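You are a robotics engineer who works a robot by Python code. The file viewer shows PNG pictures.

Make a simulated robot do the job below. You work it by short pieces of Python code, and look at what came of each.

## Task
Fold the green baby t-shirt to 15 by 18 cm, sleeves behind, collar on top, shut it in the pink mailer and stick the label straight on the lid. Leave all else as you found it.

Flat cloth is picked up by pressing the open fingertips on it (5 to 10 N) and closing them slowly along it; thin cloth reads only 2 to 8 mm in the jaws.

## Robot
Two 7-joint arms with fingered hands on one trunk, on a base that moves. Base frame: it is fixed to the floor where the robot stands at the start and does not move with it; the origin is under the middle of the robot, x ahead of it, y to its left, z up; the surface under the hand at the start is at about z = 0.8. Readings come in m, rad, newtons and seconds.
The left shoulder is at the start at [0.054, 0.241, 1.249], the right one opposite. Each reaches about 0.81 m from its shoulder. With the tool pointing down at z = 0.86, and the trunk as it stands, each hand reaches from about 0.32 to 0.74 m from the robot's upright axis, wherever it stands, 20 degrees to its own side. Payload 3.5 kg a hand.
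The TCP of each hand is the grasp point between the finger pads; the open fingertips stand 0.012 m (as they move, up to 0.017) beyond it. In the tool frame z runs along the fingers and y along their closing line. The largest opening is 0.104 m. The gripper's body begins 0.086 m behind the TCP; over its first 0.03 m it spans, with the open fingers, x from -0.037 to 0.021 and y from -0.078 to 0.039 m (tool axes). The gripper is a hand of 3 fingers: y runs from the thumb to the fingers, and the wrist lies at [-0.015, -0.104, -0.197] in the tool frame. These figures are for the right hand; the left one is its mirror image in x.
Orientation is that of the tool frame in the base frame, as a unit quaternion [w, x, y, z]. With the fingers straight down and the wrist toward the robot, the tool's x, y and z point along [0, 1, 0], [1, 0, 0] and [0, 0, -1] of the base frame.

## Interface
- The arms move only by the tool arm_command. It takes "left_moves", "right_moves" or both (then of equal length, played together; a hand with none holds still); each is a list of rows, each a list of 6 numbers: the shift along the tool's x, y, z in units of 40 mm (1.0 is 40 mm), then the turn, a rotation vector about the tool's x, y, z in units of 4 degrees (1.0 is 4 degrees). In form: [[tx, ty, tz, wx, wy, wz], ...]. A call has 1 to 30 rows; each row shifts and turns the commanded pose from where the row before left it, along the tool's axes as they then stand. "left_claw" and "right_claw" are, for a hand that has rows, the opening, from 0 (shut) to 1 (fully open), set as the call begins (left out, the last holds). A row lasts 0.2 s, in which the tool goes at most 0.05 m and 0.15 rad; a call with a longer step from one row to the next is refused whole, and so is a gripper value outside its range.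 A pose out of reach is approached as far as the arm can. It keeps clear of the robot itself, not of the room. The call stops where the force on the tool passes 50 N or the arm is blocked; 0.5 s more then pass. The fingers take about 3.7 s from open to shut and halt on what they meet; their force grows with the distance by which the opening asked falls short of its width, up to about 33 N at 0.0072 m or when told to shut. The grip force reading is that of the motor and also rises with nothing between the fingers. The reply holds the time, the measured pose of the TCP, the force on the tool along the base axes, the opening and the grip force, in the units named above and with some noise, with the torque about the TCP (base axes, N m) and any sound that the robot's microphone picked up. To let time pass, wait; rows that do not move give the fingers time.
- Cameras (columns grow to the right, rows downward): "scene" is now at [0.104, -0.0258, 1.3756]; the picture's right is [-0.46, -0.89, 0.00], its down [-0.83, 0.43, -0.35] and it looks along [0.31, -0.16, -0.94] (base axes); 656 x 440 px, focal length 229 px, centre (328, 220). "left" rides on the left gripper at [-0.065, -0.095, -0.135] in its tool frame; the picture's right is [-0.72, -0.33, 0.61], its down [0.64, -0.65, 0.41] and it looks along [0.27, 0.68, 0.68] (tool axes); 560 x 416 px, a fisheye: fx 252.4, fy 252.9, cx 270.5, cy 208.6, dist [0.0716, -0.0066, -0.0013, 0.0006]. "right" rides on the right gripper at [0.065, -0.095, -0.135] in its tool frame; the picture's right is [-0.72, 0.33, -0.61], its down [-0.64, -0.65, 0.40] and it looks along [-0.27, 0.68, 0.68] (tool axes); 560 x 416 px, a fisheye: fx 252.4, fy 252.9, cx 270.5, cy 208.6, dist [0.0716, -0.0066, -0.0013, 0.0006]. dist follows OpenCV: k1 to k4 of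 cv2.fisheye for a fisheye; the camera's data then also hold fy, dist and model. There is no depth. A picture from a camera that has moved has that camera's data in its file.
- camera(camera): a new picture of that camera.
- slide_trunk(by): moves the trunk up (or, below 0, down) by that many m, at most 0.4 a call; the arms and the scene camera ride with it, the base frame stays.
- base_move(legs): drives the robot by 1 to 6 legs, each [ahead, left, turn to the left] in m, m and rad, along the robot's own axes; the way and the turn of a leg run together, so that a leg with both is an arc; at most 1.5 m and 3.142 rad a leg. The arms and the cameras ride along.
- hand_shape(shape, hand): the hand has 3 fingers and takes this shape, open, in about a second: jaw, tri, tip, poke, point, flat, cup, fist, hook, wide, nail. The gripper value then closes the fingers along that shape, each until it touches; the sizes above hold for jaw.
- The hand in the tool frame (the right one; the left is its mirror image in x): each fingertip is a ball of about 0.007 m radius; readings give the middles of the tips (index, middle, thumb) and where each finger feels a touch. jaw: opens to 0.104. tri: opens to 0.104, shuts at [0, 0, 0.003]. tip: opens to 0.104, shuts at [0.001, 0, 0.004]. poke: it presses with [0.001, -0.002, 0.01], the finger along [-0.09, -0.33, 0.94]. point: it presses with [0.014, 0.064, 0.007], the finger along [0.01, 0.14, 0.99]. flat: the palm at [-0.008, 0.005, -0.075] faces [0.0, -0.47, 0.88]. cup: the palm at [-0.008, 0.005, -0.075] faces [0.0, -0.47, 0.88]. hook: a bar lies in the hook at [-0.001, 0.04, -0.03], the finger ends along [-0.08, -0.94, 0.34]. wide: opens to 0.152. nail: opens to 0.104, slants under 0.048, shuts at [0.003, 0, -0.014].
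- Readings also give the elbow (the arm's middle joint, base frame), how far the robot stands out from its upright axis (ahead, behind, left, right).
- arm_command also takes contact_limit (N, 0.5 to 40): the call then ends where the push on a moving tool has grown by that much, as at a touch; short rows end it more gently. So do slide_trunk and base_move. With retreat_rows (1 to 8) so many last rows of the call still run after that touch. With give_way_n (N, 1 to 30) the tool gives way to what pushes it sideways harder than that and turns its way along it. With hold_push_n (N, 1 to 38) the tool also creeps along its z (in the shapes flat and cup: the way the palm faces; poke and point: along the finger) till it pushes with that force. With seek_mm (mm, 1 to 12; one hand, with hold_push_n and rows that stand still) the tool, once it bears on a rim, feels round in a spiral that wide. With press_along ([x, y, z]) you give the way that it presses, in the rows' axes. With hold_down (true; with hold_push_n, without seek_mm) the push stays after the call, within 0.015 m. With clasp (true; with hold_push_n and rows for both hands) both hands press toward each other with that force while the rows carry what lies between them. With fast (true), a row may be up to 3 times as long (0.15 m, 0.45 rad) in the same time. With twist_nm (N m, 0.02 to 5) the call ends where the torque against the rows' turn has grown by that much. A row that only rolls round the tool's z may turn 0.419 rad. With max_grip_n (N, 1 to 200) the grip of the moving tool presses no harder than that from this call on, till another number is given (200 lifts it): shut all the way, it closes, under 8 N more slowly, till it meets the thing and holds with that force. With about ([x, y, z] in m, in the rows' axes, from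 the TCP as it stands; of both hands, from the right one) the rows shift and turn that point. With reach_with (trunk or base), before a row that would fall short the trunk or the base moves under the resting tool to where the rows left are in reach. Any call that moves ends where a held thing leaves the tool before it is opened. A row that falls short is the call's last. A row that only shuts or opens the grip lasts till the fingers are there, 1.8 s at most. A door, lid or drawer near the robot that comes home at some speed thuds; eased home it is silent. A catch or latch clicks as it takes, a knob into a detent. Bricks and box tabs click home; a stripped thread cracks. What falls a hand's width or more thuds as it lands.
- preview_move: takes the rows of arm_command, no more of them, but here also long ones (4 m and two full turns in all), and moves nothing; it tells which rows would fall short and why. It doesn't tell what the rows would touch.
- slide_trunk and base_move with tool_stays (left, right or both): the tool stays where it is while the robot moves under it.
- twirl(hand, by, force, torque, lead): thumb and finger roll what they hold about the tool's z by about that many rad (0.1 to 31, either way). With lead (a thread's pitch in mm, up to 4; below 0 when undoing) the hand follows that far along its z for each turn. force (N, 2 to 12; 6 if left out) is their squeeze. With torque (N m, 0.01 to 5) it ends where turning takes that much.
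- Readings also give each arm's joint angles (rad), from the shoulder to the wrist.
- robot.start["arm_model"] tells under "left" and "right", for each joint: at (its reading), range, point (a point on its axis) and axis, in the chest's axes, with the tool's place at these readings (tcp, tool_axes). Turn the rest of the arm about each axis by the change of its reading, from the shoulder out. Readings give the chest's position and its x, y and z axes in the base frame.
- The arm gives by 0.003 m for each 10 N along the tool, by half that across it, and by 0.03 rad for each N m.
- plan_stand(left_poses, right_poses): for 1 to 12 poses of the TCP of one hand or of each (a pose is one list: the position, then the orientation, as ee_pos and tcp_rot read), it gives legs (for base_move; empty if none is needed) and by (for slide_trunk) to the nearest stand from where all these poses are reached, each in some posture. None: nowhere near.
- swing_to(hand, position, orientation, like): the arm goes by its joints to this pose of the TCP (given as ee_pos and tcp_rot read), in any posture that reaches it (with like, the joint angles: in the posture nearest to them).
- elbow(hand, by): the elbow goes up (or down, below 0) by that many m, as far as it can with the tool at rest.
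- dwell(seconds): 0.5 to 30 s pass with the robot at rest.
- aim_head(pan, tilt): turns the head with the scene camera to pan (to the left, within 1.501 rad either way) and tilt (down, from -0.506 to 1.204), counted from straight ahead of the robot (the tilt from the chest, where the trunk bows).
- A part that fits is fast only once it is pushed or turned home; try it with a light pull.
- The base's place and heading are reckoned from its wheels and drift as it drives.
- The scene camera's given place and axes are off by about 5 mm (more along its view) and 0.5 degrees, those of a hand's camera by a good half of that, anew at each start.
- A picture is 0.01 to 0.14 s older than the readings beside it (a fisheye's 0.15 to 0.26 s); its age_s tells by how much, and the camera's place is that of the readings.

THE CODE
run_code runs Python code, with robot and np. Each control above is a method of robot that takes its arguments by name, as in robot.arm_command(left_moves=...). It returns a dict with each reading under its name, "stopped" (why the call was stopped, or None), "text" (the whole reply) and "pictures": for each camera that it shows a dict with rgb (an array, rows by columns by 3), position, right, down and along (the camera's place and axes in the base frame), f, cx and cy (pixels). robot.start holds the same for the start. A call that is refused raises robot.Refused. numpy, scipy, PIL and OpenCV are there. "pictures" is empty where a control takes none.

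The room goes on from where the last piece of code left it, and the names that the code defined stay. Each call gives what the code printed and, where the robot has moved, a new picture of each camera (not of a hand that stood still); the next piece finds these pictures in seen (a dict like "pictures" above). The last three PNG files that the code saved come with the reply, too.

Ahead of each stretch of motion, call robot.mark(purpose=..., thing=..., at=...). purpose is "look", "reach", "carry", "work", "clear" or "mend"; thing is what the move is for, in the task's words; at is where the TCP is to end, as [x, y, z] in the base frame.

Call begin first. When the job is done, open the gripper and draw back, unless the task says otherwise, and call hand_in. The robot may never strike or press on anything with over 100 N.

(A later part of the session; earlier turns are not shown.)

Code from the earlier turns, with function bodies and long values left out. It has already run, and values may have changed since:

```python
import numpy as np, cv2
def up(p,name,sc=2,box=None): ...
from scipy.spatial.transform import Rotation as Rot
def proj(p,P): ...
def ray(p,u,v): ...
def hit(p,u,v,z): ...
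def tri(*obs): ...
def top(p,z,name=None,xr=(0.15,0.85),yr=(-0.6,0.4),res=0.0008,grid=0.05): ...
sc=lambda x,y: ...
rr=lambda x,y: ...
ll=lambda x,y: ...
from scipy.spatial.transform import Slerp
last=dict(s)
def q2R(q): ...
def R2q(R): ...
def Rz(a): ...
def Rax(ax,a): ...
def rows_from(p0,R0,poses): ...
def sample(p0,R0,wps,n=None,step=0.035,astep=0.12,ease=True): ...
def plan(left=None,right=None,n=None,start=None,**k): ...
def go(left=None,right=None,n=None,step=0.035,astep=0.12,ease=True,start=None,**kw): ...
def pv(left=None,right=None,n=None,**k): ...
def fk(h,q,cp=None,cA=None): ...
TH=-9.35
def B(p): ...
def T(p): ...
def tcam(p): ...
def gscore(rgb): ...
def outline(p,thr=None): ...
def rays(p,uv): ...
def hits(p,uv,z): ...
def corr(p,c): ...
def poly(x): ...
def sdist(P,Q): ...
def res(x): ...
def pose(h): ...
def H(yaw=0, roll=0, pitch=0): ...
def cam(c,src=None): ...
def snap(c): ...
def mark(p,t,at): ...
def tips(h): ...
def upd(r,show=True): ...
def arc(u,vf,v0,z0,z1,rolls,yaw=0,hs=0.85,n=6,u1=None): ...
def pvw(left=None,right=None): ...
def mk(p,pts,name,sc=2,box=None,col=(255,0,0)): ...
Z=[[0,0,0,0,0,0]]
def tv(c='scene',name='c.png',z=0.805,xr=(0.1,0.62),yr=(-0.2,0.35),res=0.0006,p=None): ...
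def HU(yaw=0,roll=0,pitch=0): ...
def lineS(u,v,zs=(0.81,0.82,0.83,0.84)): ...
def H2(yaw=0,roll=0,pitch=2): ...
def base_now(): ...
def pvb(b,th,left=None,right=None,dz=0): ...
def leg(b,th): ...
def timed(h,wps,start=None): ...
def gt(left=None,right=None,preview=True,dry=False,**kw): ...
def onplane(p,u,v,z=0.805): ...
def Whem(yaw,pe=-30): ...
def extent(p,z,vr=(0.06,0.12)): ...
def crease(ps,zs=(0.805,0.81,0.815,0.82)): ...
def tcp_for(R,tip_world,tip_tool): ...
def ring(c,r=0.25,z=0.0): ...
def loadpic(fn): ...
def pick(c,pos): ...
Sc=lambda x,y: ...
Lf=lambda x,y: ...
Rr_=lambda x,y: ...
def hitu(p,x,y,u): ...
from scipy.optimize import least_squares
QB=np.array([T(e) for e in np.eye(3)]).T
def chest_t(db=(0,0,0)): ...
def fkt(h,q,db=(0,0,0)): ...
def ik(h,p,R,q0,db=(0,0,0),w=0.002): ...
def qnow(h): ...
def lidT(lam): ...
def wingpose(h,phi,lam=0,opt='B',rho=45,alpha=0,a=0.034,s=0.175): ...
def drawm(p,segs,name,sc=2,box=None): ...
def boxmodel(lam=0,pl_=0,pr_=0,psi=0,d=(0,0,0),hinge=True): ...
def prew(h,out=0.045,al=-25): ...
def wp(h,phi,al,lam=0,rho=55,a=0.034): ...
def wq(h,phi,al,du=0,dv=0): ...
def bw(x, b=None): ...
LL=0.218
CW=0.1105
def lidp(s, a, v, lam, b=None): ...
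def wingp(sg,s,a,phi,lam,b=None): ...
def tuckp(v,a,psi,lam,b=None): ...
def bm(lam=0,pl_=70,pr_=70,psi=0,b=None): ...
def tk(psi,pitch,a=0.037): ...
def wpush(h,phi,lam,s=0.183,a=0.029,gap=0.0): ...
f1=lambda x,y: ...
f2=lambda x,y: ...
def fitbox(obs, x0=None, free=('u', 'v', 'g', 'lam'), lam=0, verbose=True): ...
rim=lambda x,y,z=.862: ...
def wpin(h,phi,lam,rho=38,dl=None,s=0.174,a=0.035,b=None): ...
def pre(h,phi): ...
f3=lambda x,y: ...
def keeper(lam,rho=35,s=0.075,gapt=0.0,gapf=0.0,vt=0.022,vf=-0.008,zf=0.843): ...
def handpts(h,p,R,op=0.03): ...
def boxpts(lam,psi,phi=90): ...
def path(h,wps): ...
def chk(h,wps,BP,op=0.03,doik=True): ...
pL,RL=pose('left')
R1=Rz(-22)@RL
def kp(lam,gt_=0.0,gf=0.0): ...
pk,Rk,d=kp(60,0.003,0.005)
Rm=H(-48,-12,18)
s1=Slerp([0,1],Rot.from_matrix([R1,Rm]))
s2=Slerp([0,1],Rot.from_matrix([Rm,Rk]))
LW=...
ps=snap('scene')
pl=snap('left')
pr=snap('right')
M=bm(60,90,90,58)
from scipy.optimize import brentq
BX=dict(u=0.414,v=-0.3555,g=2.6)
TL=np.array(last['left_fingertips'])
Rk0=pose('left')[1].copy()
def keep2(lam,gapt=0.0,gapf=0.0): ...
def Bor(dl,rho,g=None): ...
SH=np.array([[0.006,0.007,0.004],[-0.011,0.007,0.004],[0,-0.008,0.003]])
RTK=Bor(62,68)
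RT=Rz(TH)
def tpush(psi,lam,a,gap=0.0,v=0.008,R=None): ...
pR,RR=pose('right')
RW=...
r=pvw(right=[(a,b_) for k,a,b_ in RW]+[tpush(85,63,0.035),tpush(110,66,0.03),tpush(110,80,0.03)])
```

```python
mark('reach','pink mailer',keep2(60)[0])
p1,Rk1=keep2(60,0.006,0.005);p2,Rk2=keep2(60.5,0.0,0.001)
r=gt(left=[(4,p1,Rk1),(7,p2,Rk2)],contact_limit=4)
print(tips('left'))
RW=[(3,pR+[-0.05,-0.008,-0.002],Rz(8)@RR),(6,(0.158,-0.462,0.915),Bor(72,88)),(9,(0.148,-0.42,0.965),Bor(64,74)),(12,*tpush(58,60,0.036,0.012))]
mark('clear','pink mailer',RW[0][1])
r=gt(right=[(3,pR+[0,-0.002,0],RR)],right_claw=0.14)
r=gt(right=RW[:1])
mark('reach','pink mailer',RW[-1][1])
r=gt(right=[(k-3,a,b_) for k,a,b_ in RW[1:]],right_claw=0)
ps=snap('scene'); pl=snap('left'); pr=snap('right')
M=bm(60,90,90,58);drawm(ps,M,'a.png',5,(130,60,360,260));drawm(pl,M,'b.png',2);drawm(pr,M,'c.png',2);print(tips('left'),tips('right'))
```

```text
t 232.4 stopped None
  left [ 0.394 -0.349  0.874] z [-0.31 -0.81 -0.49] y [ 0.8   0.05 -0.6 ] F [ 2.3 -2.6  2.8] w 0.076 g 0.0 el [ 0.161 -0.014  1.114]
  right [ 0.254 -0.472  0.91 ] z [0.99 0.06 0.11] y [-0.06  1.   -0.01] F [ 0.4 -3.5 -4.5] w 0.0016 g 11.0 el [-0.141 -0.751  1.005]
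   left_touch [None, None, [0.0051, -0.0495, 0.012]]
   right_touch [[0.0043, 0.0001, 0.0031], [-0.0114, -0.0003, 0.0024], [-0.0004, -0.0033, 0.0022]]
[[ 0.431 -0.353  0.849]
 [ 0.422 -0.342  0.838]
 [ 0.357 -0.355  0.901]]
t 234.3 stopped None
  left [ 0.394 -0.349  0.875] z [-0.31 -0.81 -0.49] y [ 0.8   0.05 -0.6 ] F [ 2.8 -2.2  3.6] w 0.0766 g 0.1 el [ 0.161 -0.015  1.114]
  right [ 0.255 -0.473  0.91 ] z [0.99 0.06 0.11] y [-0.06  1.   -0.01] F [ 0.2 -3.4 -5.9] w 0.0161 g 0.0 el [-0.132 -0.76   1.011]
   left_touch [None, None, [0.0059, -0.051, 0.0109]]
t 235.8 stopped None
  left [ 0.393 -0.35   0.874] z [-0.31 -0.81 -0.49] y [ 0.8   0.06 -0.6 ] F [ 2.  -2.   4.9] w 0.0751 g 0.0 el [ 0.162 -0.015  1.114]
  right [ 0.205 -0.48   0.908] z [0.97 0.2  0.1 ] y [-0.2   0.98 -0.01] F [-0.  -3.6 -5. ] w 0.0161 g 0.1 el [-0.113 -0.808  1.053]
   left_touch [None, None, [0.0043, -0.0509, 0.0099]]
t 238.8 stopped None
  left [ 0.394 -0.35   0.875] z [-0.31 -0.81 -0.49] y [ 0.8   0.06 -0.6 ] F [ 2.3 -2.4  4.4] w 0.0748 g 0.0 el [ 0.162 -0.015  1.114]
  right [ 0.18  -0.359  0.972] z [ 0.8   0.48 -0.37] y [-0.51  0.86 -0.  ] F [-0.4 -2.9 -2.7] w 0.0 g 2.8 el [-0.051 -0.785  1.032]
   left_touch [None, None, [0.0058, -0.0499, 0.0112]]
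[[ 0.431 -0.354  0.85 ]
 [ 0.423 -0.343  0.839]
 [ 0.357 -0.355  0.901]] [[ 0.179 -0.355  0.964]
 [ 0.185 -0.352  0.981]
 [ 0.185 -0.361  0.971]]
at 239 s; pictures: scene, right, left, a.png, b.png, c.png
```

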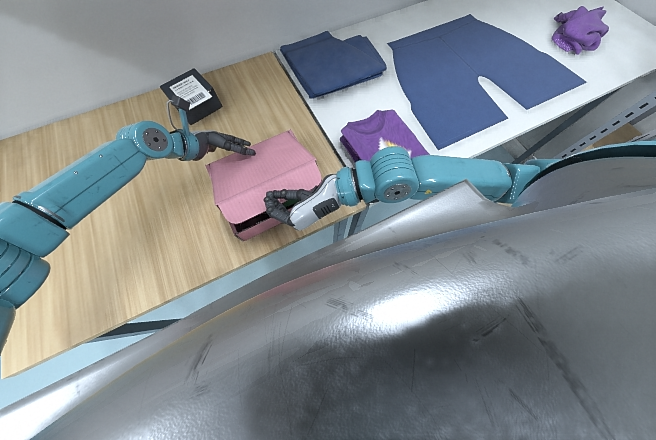

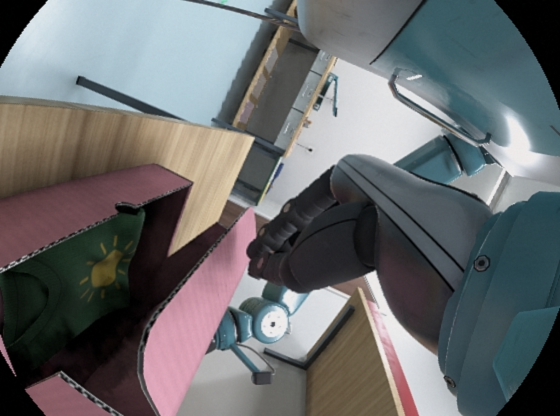

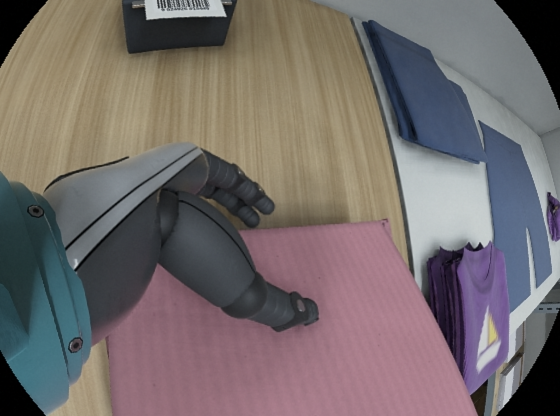

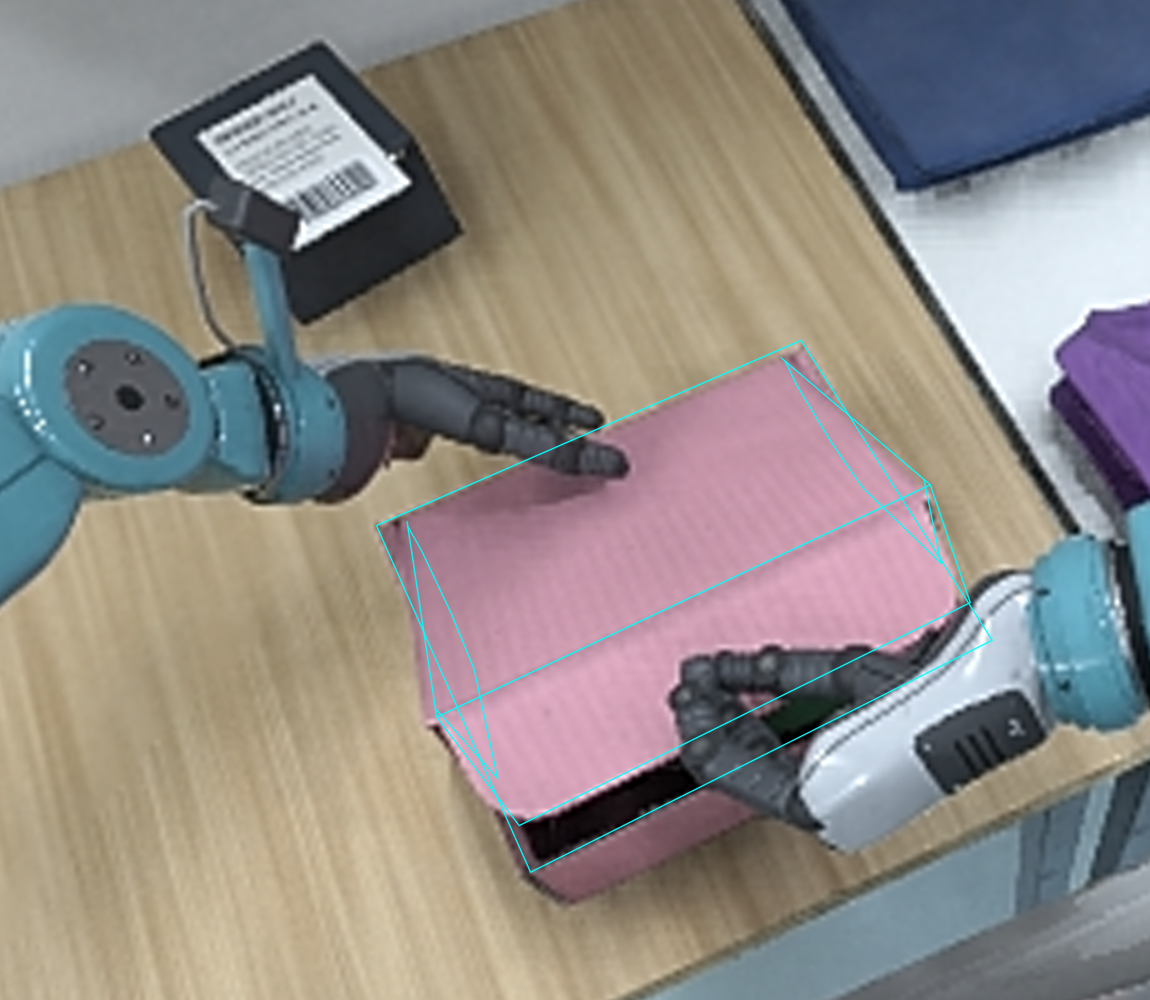

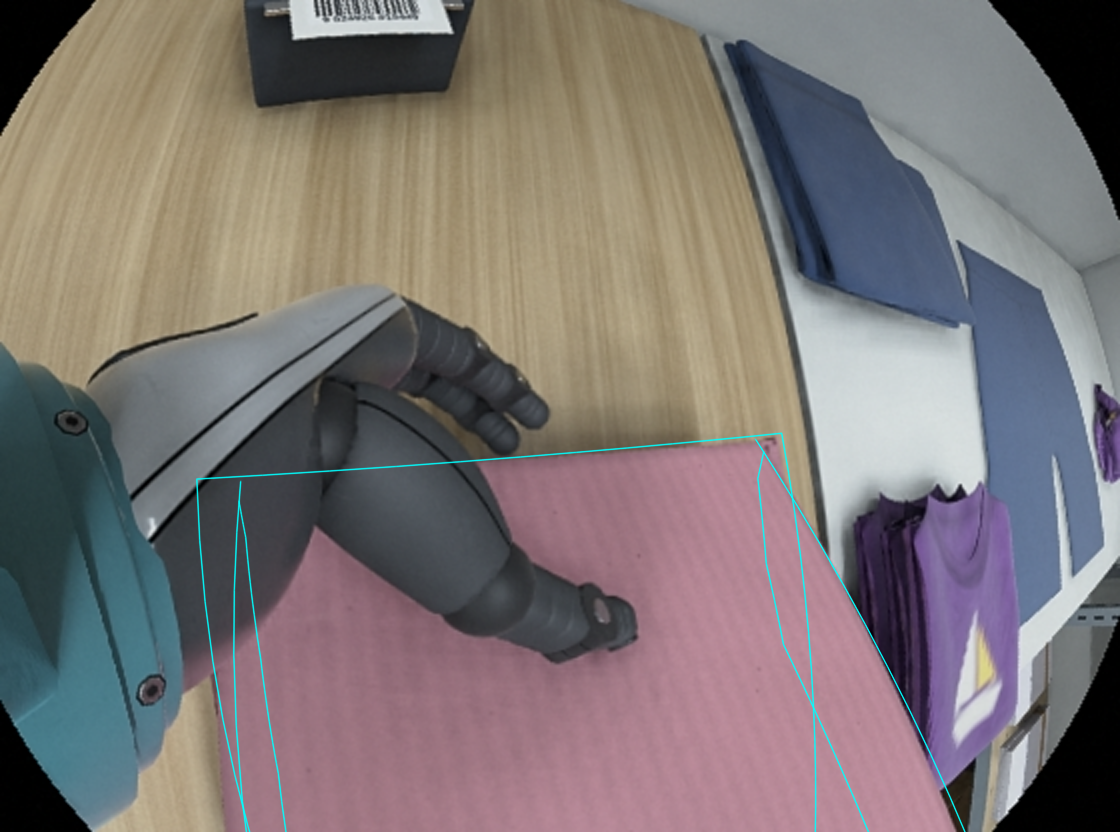

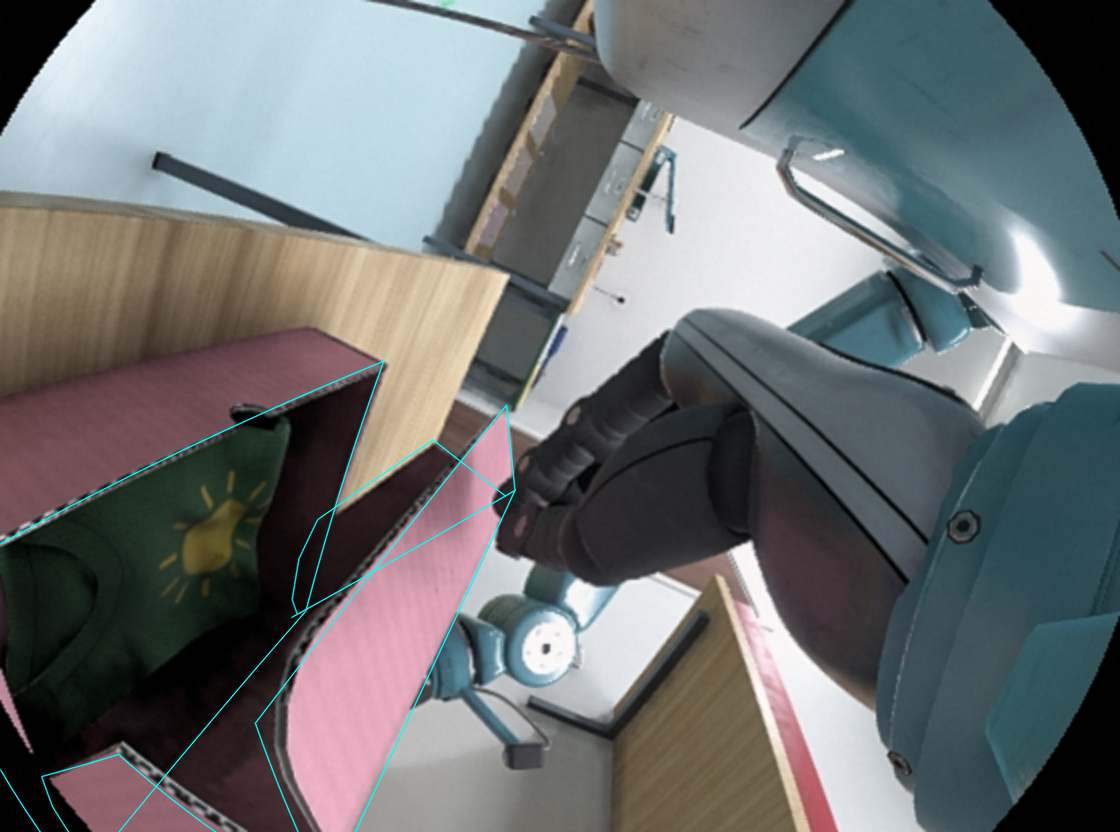

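```python
mark('work','pink mailer',tpush(110,78,0.025)[0])
def tp2(psi,lam,a,extra):
    p,R=tpush(psi,lam,a); return p+Rz(BX['g'])@np.array([extra,0,0]),R
RW=[(2,*tp2(58,60,0.036,0)),(4,*tp2(72,62,0.034,0.001)),(6,*tp2(87,64,0.031,0.002)),(8,*tp2(100,66.5,0.029,0.003)),(10,*tp2(110,69,0.027,0.004))]
LW=[(2,*keep2(60.5,0,-0.001)),(6,*keep2(63.5,0,-0.001)),(10,*keep2(68.5,0,-0.001))]
r=gt(left=LW,right=RW,contact_limit=15)
ps=snap('scene'); pl=snap('left'); pr=snap('right')
M=bm(69,90,90,110);drawm(ps,M,'a.png',5,(130,60,360,260));drawm(pr,M,'c.png',2);print(tips('left'),tips('right'))
```

```text
t 242.8 stopped None
  left [ 0.389 -0.349  0.87 ] z [-0.25 -0.81 -0.53] y [ 0.87  0.06 -0.5 ] F [ 5.6 -2.2  2. ] w 0.0718 g 1.3 el [0.155 0.    1.112]
  right [ 0.197 -0.358  0.909] z [ 0.8   0.47 -0.38] y [-0.51  0.86  0.01] F [-5.2 -2.3 -0.4] w 0.0 g 8.5 el [-0.041 -0.779  1.029]
   left_touch [None, [0.0129, 0.0424, 0.0044], [0.0046, -0.045, 0.0109]]
   right_touch [None, None, [0.0006, -0.0021, 0.0074]]
[[ 0.426 -0.353  0.852]
 [ 0.424 -0.342  0.838]
 [ 0.353 -0.354  0.889]] [[ 0.196 -0.353  0.898]
 [ 0.203 -0.351  0.918]
 [ 0.198 -0.359  0.91 ]]
at 243 s; pictures: scene, right, left, a.png, c.png
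```

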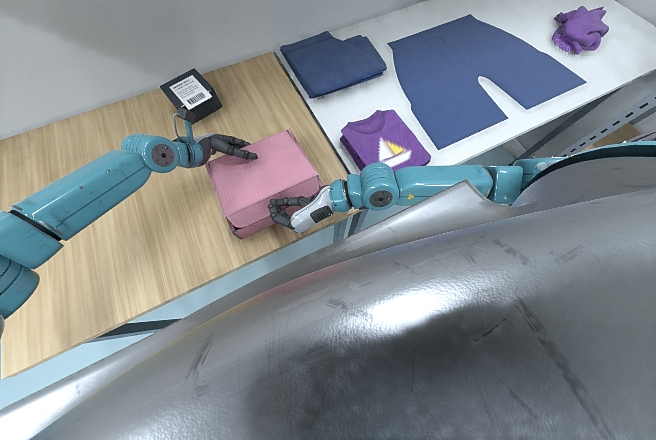

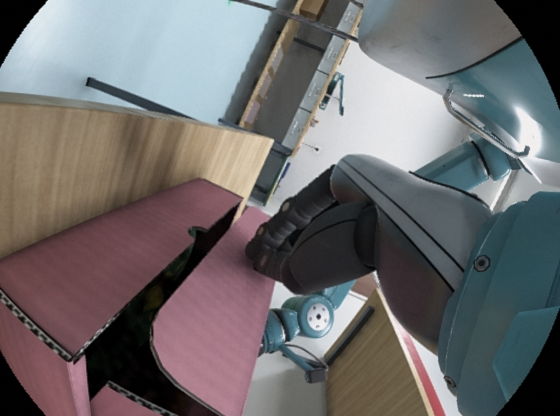

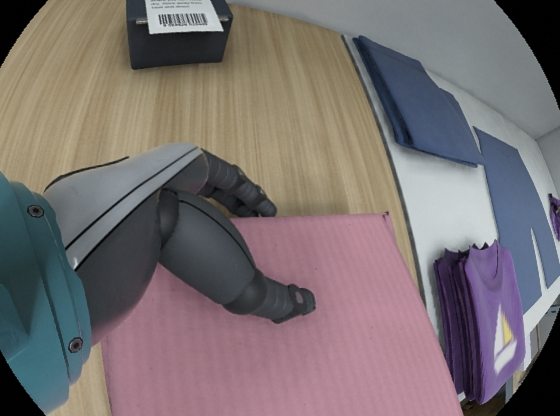

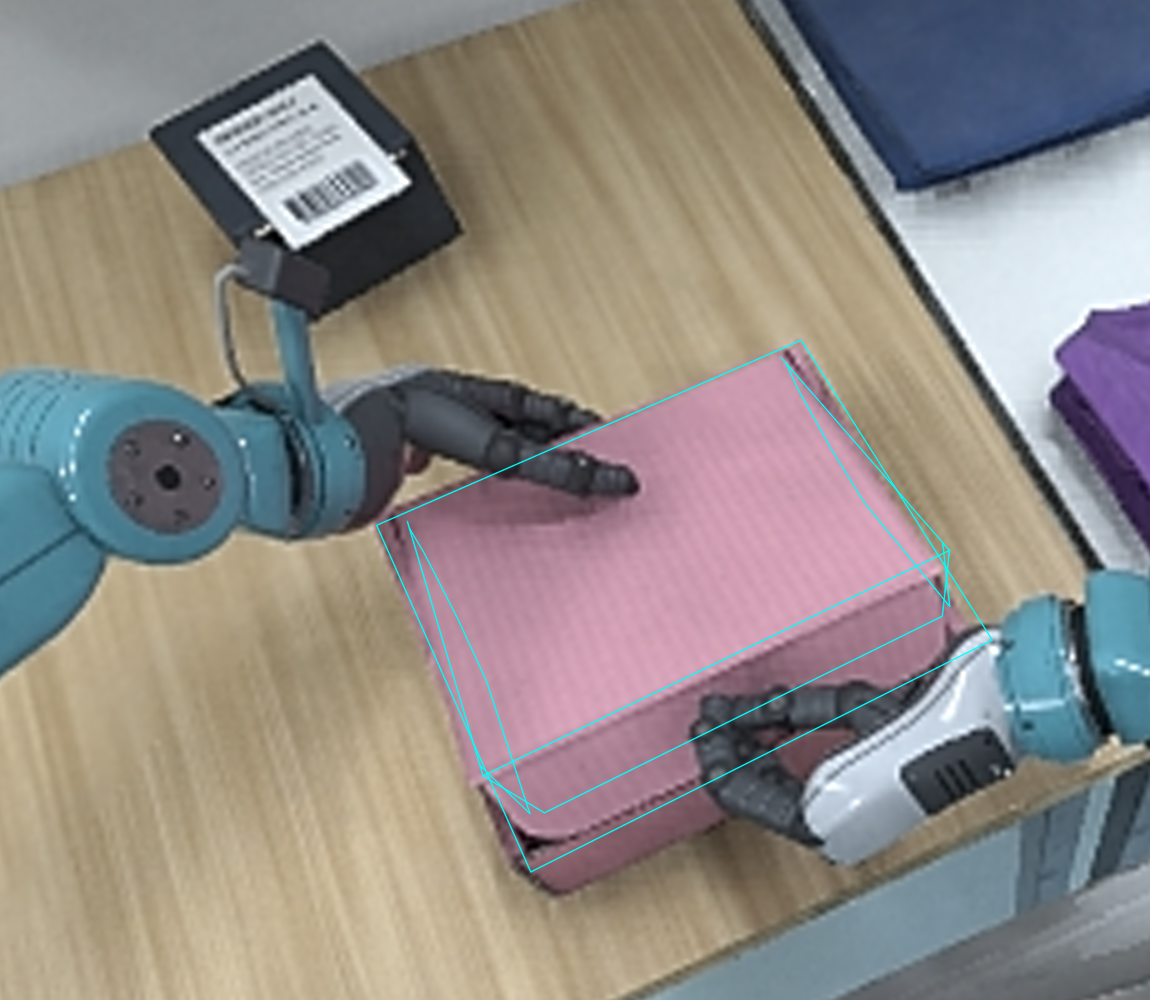

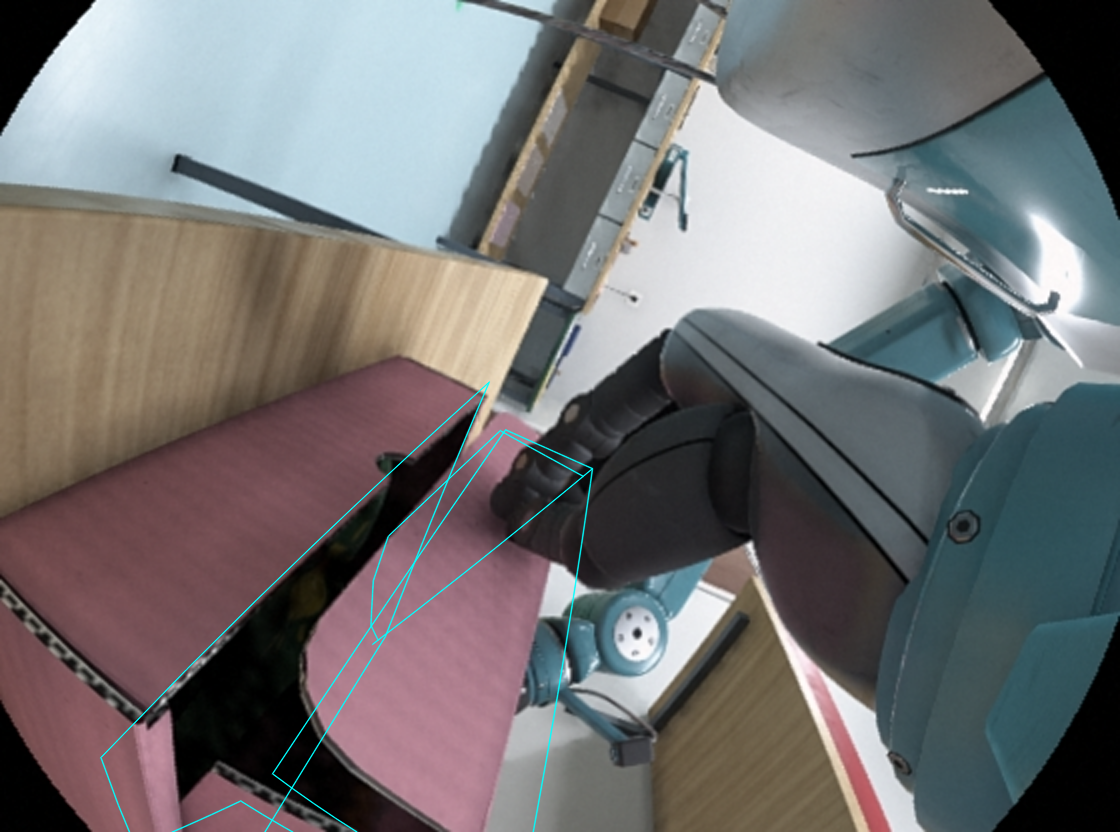

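```python
def linedist(p,xy,A,B_):
    uv=proj(p,np.linspace(A,B_,200)); d=uv-np.array(xy); i=min(max(np.linalg.norm(d,axis=1).argmin(),1),198); t=uv[i+1]-uv[i-1]; t/=np.linalg.norm(t)
    return d[i,0]*t[1]-d[i,1]*t[0]
def fit2(pts,lines,st,free):
    def res(x):
        b=dict(st,**dict(zip(free,x)))
        return np.concatenate([proj(p,fn(b))-np.array([px,py]) for p,px,py,fn in pts]+[[linedist(p,(px,py),*fn(b)) for p,px,py,fn in lines]])
    o=least_squares(res,[st[k] for k in free],x_scale=[0.01 if k in('u','v','LL','TA') else 1 for k in free],diff_step=1e-4)
    print(dict(zip(free,o.x.round(4))),o.fun.round(1)); return dict(st,**dict(zip(free,o.x)))
def tp_(b,v,a):
    f=np.radians(b['psi']); return lidp(b['LL']+a*np.cos(f),a*np.sin(f),v,b['lam'],b)
rp=lambda x,y,z=.858:(lambda b:bw((x,y,z),b))
edge=lambda b:(tp_(b,.1,b['TA']),tp_(b,-.1,b['TA'])); crease=lambda b:(tp_(b,.11,0),tp_(b,-.11,0))
frim=lambda b:(bw((-.218,.1245,.858),b),bw((-.218,-.1245,.858),b)); fbot=lambda b:(bw((-.218,.1245,.8),b),bw((-.218,-.1245,.8),b))
f3=lambda x,y:(130+(x+.5)/5-.5,60+(y+.5)/5-.5)
pts=[(pr,140/2,727/2,rp(-.218,-.1245)),(pr,478/2,397/2,rp(-.218,.1245)),(pr,402/2,355/2,rp(-.218,.1245,.8)),(ps,*f3(378,523),rp(.001,.1245)),(ps,*f3(800,343),rp(.001,-.1245)),(ps,*f3(556,893),rp(-.218,.1245,.8)),
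     (ps,*f3(472,787),lambda b:tp_(b,CW,0)),(ps,*f3(945,563),lambda b:tp_(b,-CW,0))]
lines=[(pr,335/2,598/2,edge),(pr,400/2,520/2,edge),(pr,470/2,440/2,edge),(pr,490/2,825/2,crease),(pr,522/2,690/2,crease),(pr,545/2,585/2,crease),(pr,3/2,517/2,fbot),(pr,200/2,425/2,fbot),(ps,*f3(600,823),edge),(ps,*f3(680,785),edge)]
b=fit2(pts,lines,dict(BX,lam=70,psi=100,LL=LL,TA=0.052),('u','v','g','lam','psi','LL','TA'))
loc=lambda P,b:Rz(-b['g'])@(P-np.array([b['u'],b['v'],0]))
print('tip',loc(tp_(b,0,b['TA']),b),'crease',loc(tp_(b,0,0),b),'thumb',loc(tips('right')[2],b))
up(pr,'a.png',4,(0,160,300,416))
```

```text
{'u': 0.4239, 'v': -0.3498, 'g': 1.1819, 'lam': 72.1196, 'psi': 87.3001, 'LL': 0.2232, 'TA': 0.0523} [-5.6 -3.6  0.1 -1.5 -3.8 -0.9 -3.1 -1.7 -2.4 -0.7 -1.9  0.2 -1.4  0.  -2.8  2.1 -0.1  0.3 -0.1 -0.4  0.1  0.7  1.9  2.4  0.  -0. ]
tip [-0.231  0.     0.877] crease [-0.212  0.     0.926] thumb [-0.226 -0.005  0.91 ]
at 243 s; pictures: a.png
```

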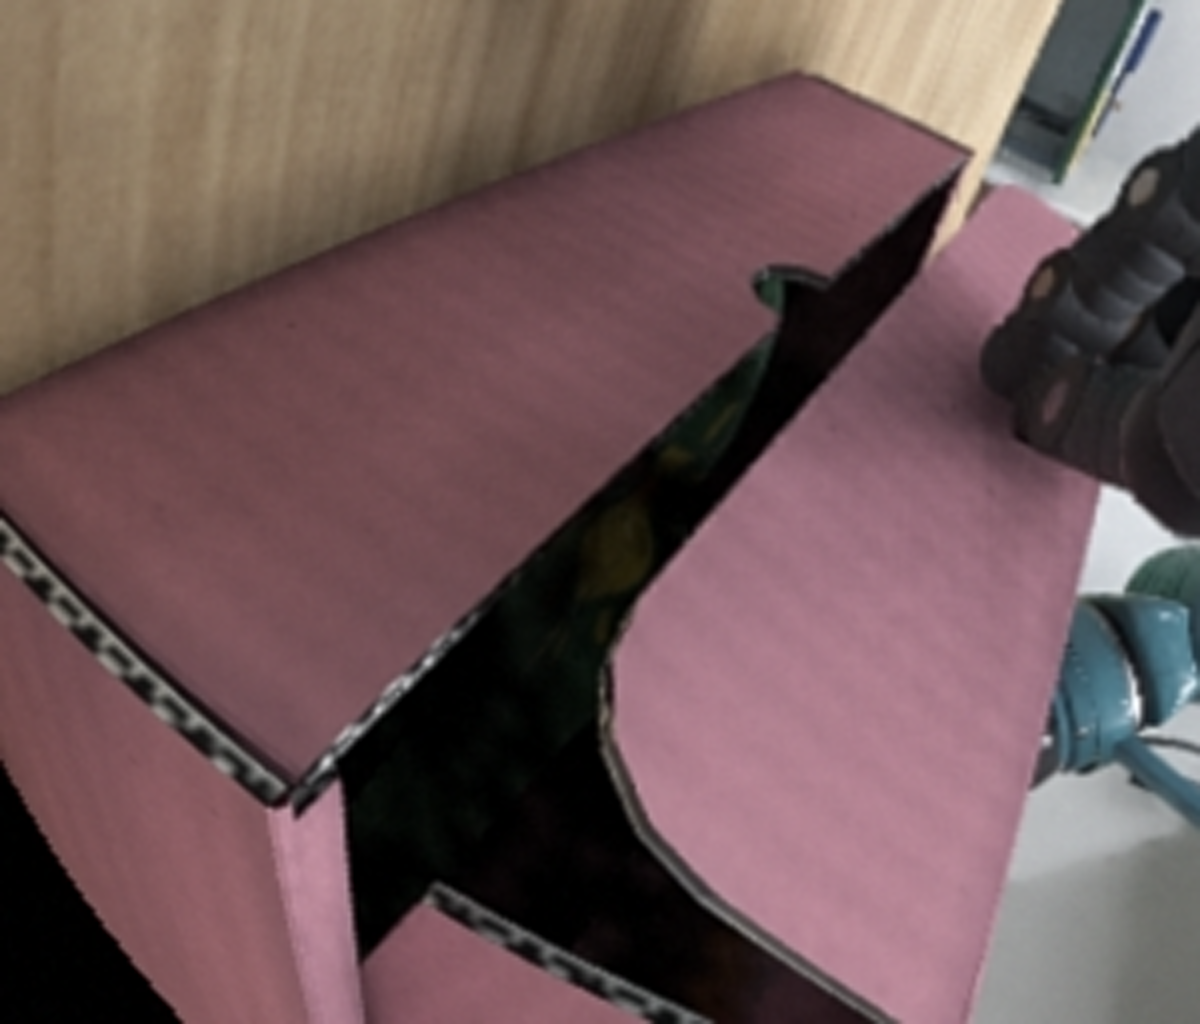

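```python
pR,RR=pose('right')
def shift(h,d):  # rows relative to the commanded pose
    R=pose(h)[1]; return list(R.T@np.array(d)/0.04)+[0,0,0]
r=upd(robot.arm_command(right_moves=[shift('right',(0.003,0.0001,0.0003))]*3+Z*2,contact_limit=14))
ps=snap('scene'); pr=snap('right')
up(ps,'a.png',10,(215,170,335,250));up(pr,'c.png',4,(0,160,300,416));print(tips('left'),tips('right'))
```

```text
t 244.3 stopped None
  left [ 0.391 -0.349  0.871] z [-0.24 -0.81 -0.54] y [ 0.87  0.07 -0.49] F [ 9.5 -2.9  2.3] w 0.0808 g 0.0 el [0.156 0.    1.112]
  right [ 0.204 -0.358  0.91 ] z [ 0.79  0.47 -0.38] y [-0.51  0.86  0.01] F [-9.7 -3.7  0.3] w 0.0 g 11.3 el [-0.03  -0.78   1.033]
   left_mean force [7.83, -3.79, 3.08]
   left_touch [None, [0.0132, 0.0454, 0.0049], None]
   right_mean force [-9.71, -1.75, 0.02]
   right_touch [None, [-0.0109, 0.0014, 0.0065], None]
[[ 0.431 -0.352  0.851]
 [ 0.427 -0.342  0.838]
 [ 0.349 -0.355  0.891]] [[ 0.202 -0.352  0.901]
 [ 0.209 -0.35   0.918]
 [ 0.204 -0.356  0.91 ]]
at 244 s; pictures: scene, right, left, a.png, c.png
```

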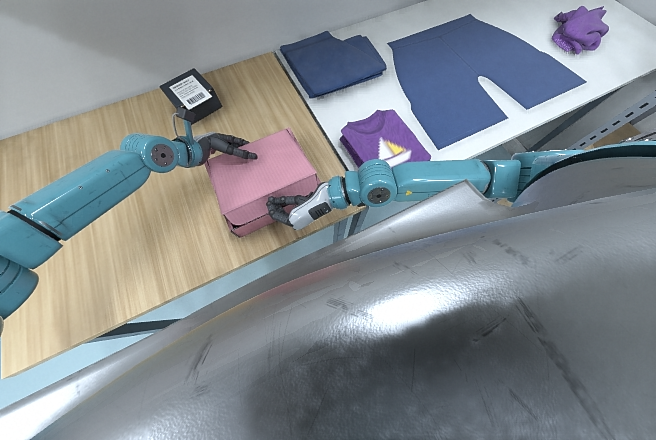

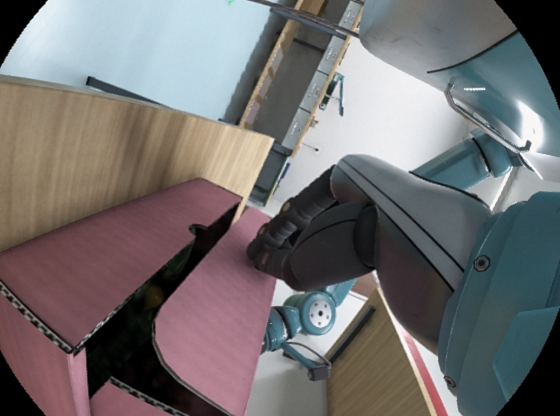

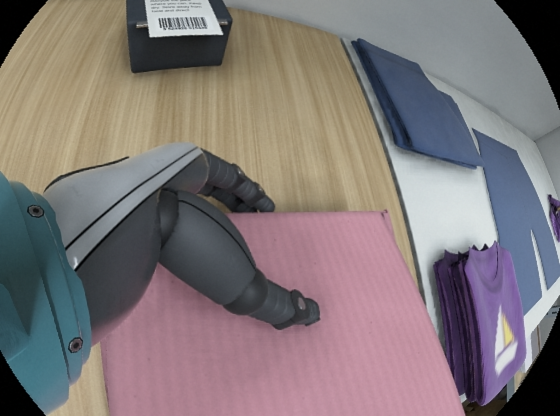

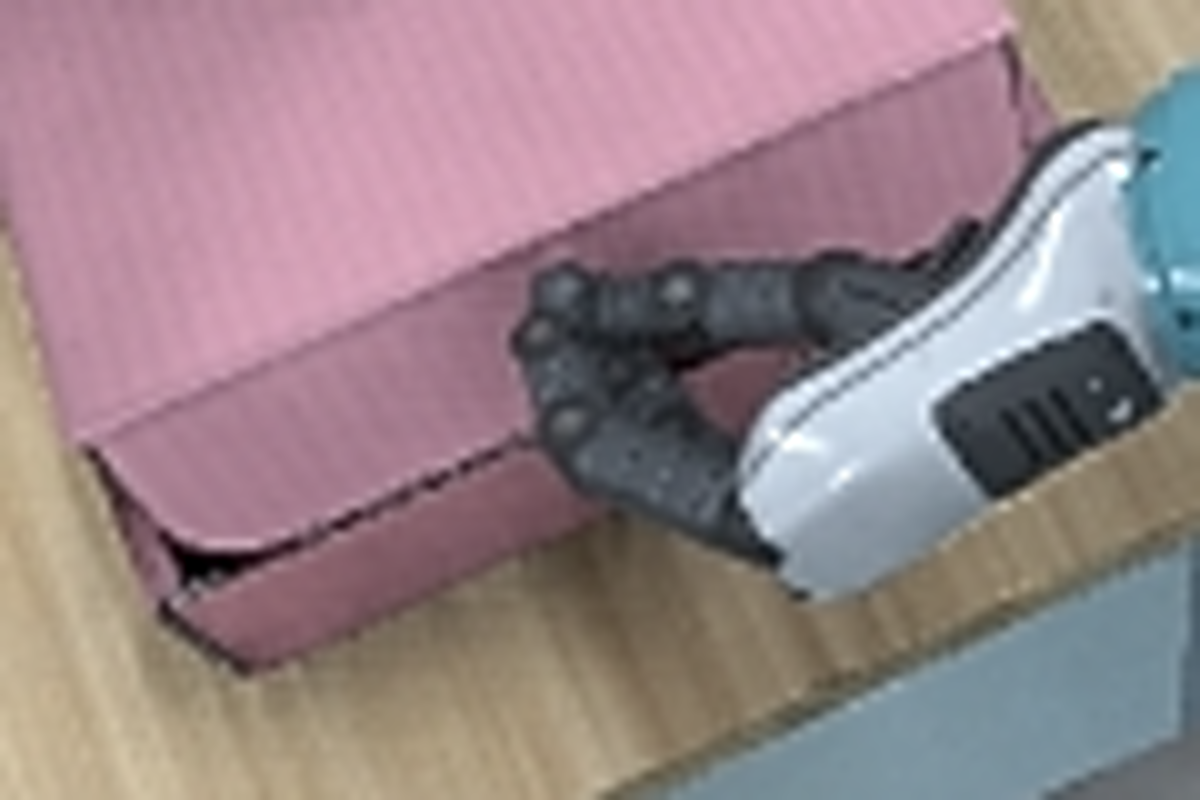

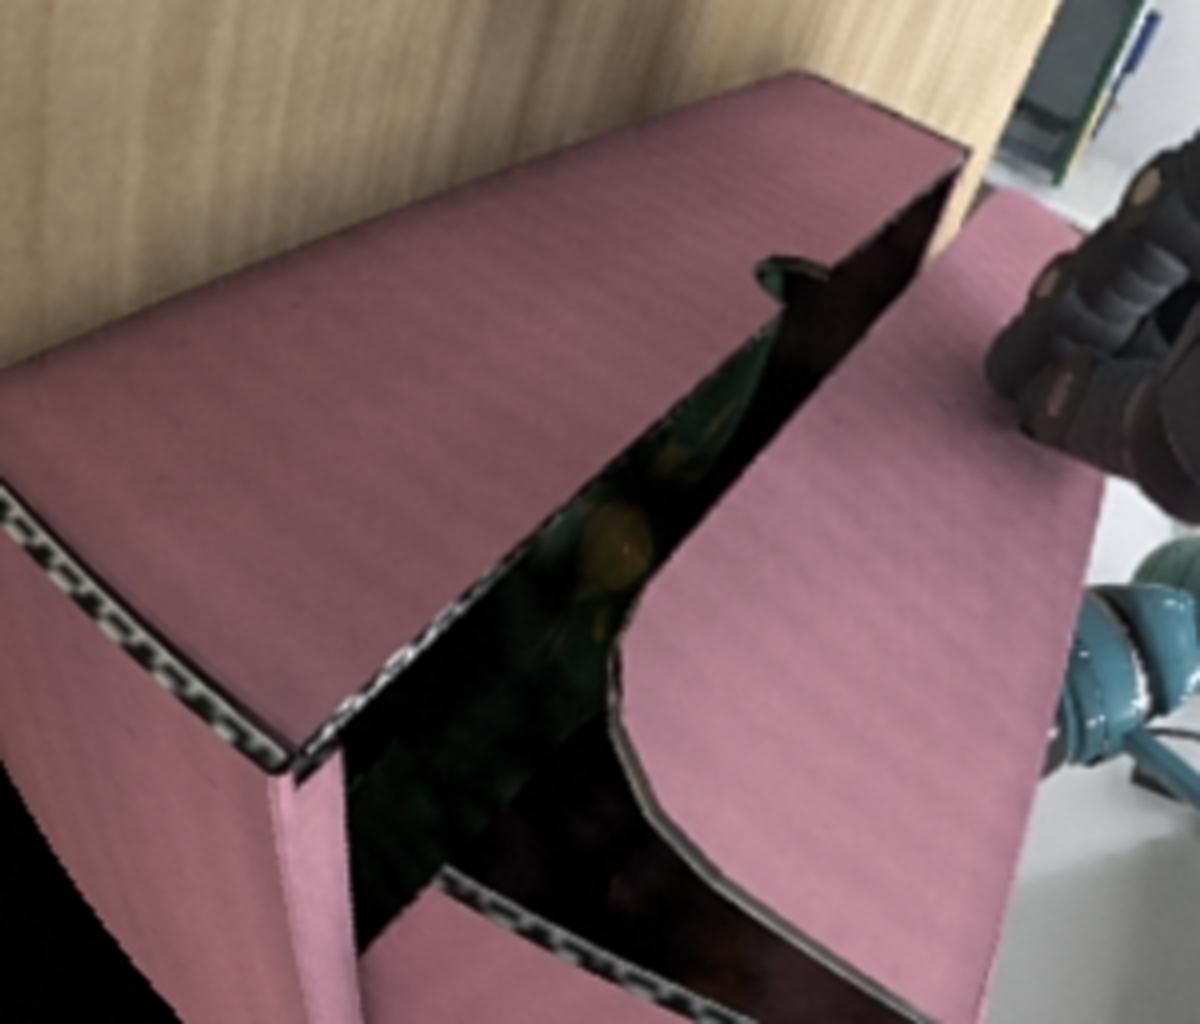

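```python
BX=dict(u=0.415,v=-0.353,g=2.0)
RN=Bor(55,82)
def thp(psi,lam,a,gap=0.0,extra=0.0,v=-0.006,R=None):
    R=RN if R is None else R
    c=tuckp(v,a,psi,lam); n=tuckp(v,1,psi-90,lam)-tuckp(v,0,psi-90,lam)
    return c+n*(0.0085+gap)-R@SH[2]+np.array([extra,0,0]),R
mark('mend','pink mailer',thp(108,69.5,0.038,extra=0.010)[0])
Rh=Slerp([0,1],Rot.from_matrix([RTK,RN]))(0.5).as_matrix()
RW=[(2,*thp(80,69,0.02,0.0,0.002,R=RTK)),(4,*thp(60,68,0.024,0.005,R=Rh)),(6,*thp(60,68,0.044,0.005)),(8,*thp(66,68,0.045,0,0.001)),(10,*thp(80,68.5,0.043,0,0.004)),(12,*thp(95,69,0.041,0,0.007)),(14,*thp(108,69.5,0.039,0,0.010)),(16,None,None)]
for k,a,b_ in RW: print(k,a)
r=gt(right=RW)
ps=snap('scene'); pr=snap('right')
up(ps,'a.png',10,(215,170,335,250));up(pr,'c.png',4,(0,160,300,416));print(tips('left'),tips('right'))
```

```text
2 [ 0.19  -0.361  0.923]
4 [ 0.179 -0.362  0.935]
6 [ 0.163 -0.363  0.923]
8 [ 0.169 -0.363  0.914]
10 [ 0.18  -0.363  0.905]
12 [ 0.192 -0.362  0.898]
14 [ 0.204 -0.362  0.895]
16 None
t 248.0 stopped None
  left [ 0.39  -0.349  0.871] z [-0.24 -0.81 -0.53] y [ 0.87  0.06 -0.49] F [ 7.1 -2.3  1.9] w 0.0766 g 0.1 el [0.156 0.    1.112]
  right [ 0.206 -0.361  0.895] z [ 0.79  0.6  -0.14] y [-0.61  0.8  -0.  ] F [-6.4 -2.9 -1.5] w 0.0 g 8.1 el [ 0.049 -0.789  1.086]
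   left_mean force [5.64, -3.03, 2.28]
   left_touch [None, [0.013, 0.0433, 0.0053], None]
   right_mean force [-6.84, -2.17, -1.27]
[[ 0.431 -0.352  0.85 ]
 [ 0.427 -0.343  0.838]
 [ 0.349 -0.354  0.892]] [[ 0.206 -0.356  0.889]
 [ 0.208 -0.353  0.905]
 [ 0.207 -0.36   0.897]]
at 248 s; pictures: scene, right, left, a.png, c.png
```

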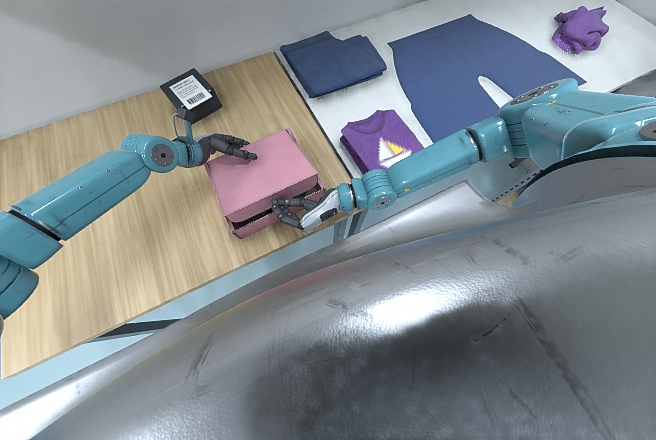

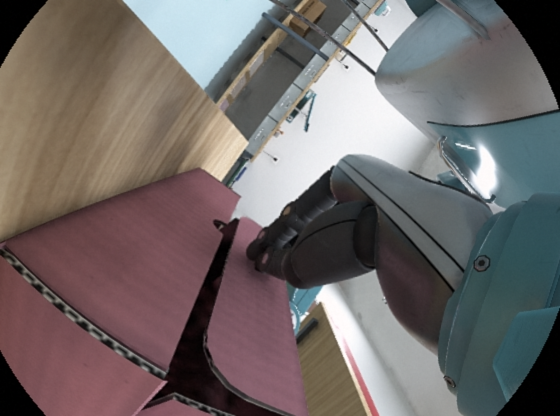

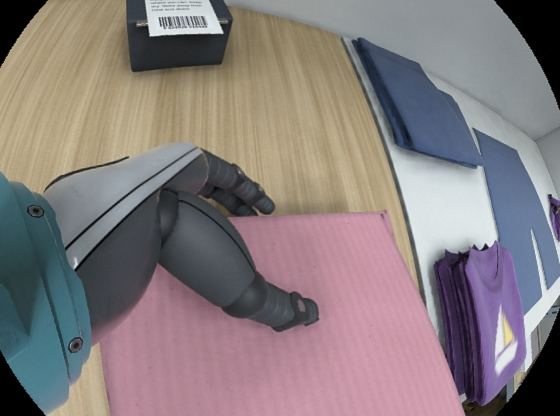

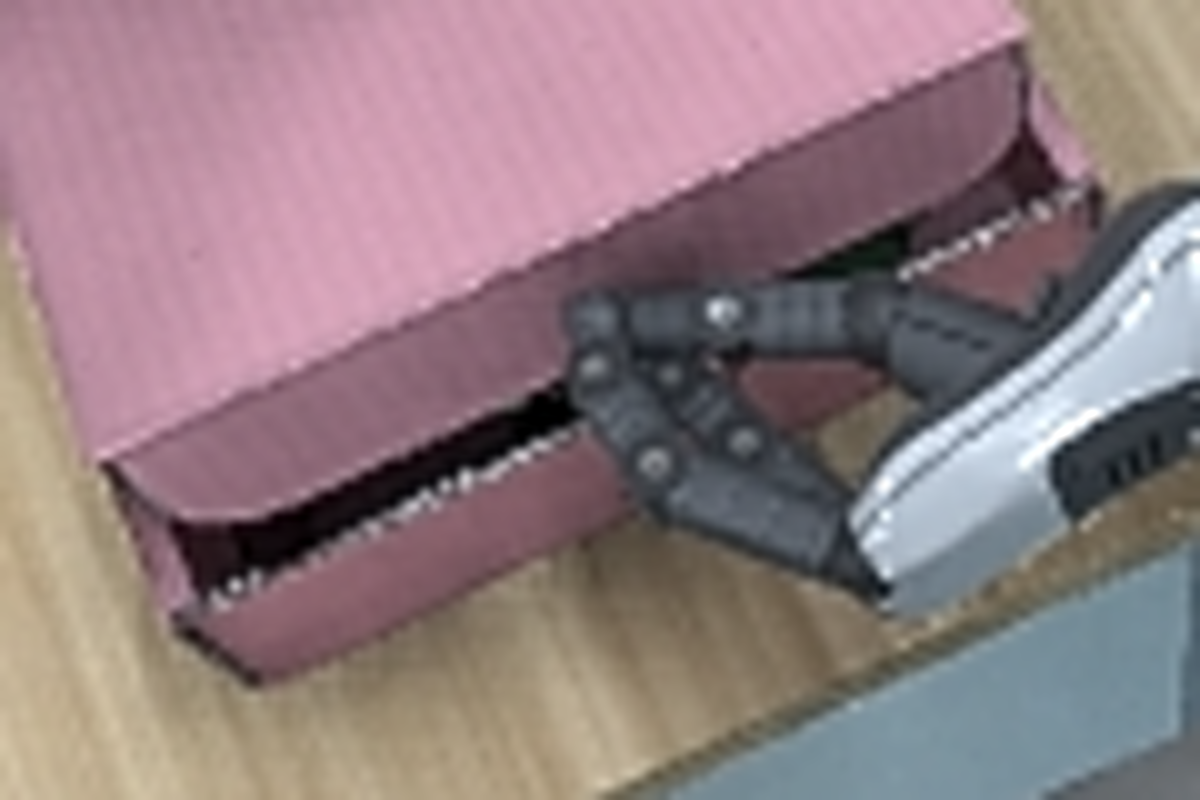

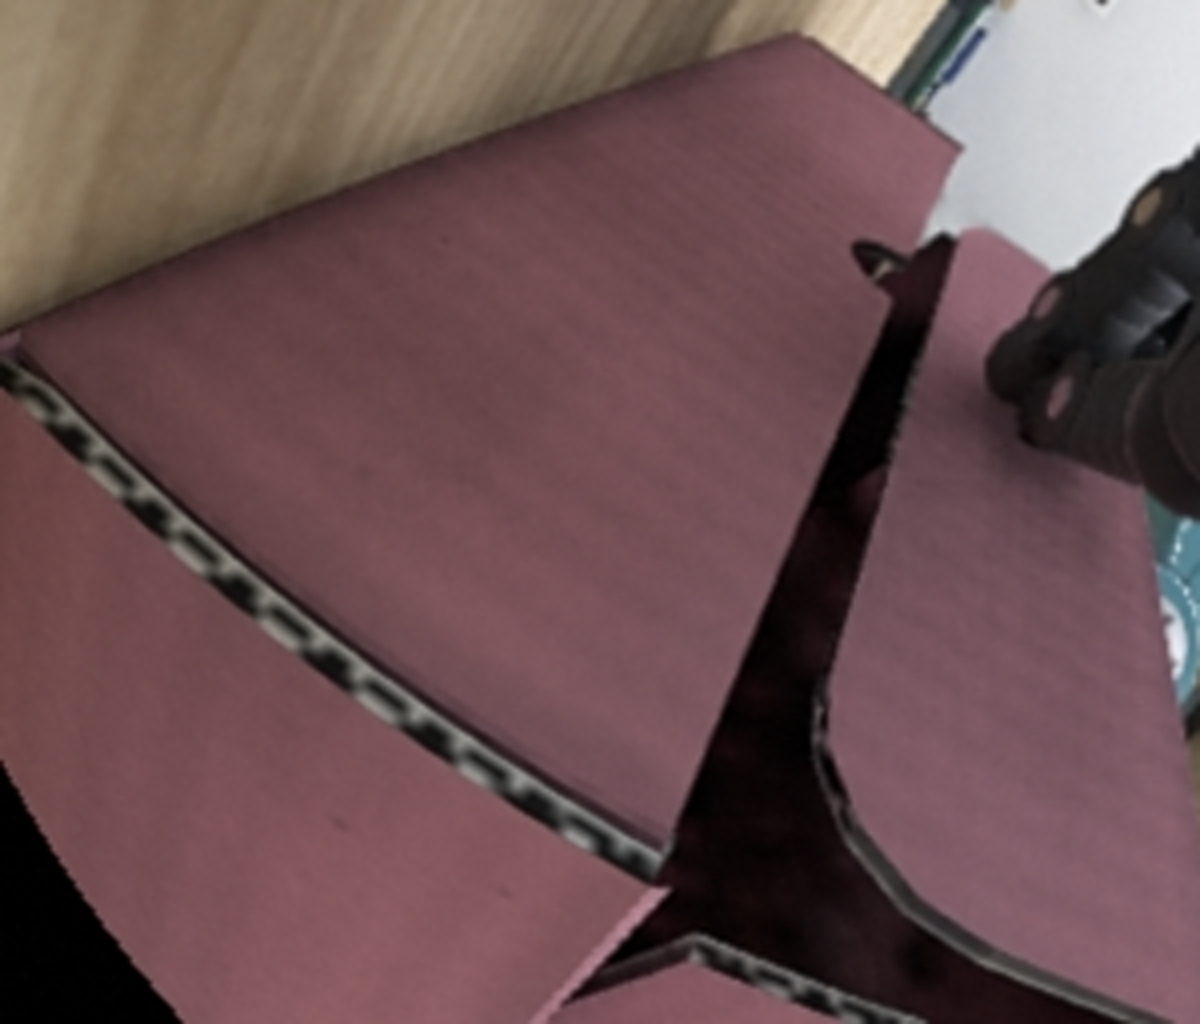

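```python
mark('work','pink mailer',pose('right')[0]+[-0.003,0,-0.02])
pR,RR=pose('right')
r=gt(left=[(5,*keep2(78,0,-0.001))],right=[(5,pR+[-0.003,0,-0.02],RR)],contact_limit=7)
ps=snap('scene'); pr=snap('right')
up(ps,'a.png',10,(215,170,335,250));up(pr,'c.png',4,(0,160,300,416));print(tips('left'),tips('right'))
```

```text
t 250.2 stopped None
  left [ 0.385 -0.347  0.867] z [-0.18 -0.81 -0.56] y [ 0.92  0.05 -0.38] F [10.8 -1.5  3.1] w 0.0765 g 0.1 el [0.147 0.012 1.106]
  right [ 0.201 -0.362  0.874] z [ 0.79  0.6  -0.13] y [-0.61  0.79 -0.01] F [-8.6 -3.7 -1.7] w 0.0 g 4.6 el [ 0.05  -0.781  1.079]
   left_touch [None, [0.0129, 0.041, 0.0054], [0.0026, -0.05, 0.0113]]
   right_touch [None, [-0.0132, 0.0027, 0.0091], None]
[[ 0.428 -0.351  0.852]
 [ 0.424 -0.341  0.839]
 [ 0.343 -0.353  0.884]] [[ 0.202 -0.357  0.869]
 [ 0.203 -0.354  0.884]
 [ 0.202 -0.361  0.877]]
at 250 s; pictures: scene, right, left, a.png, c.png
```

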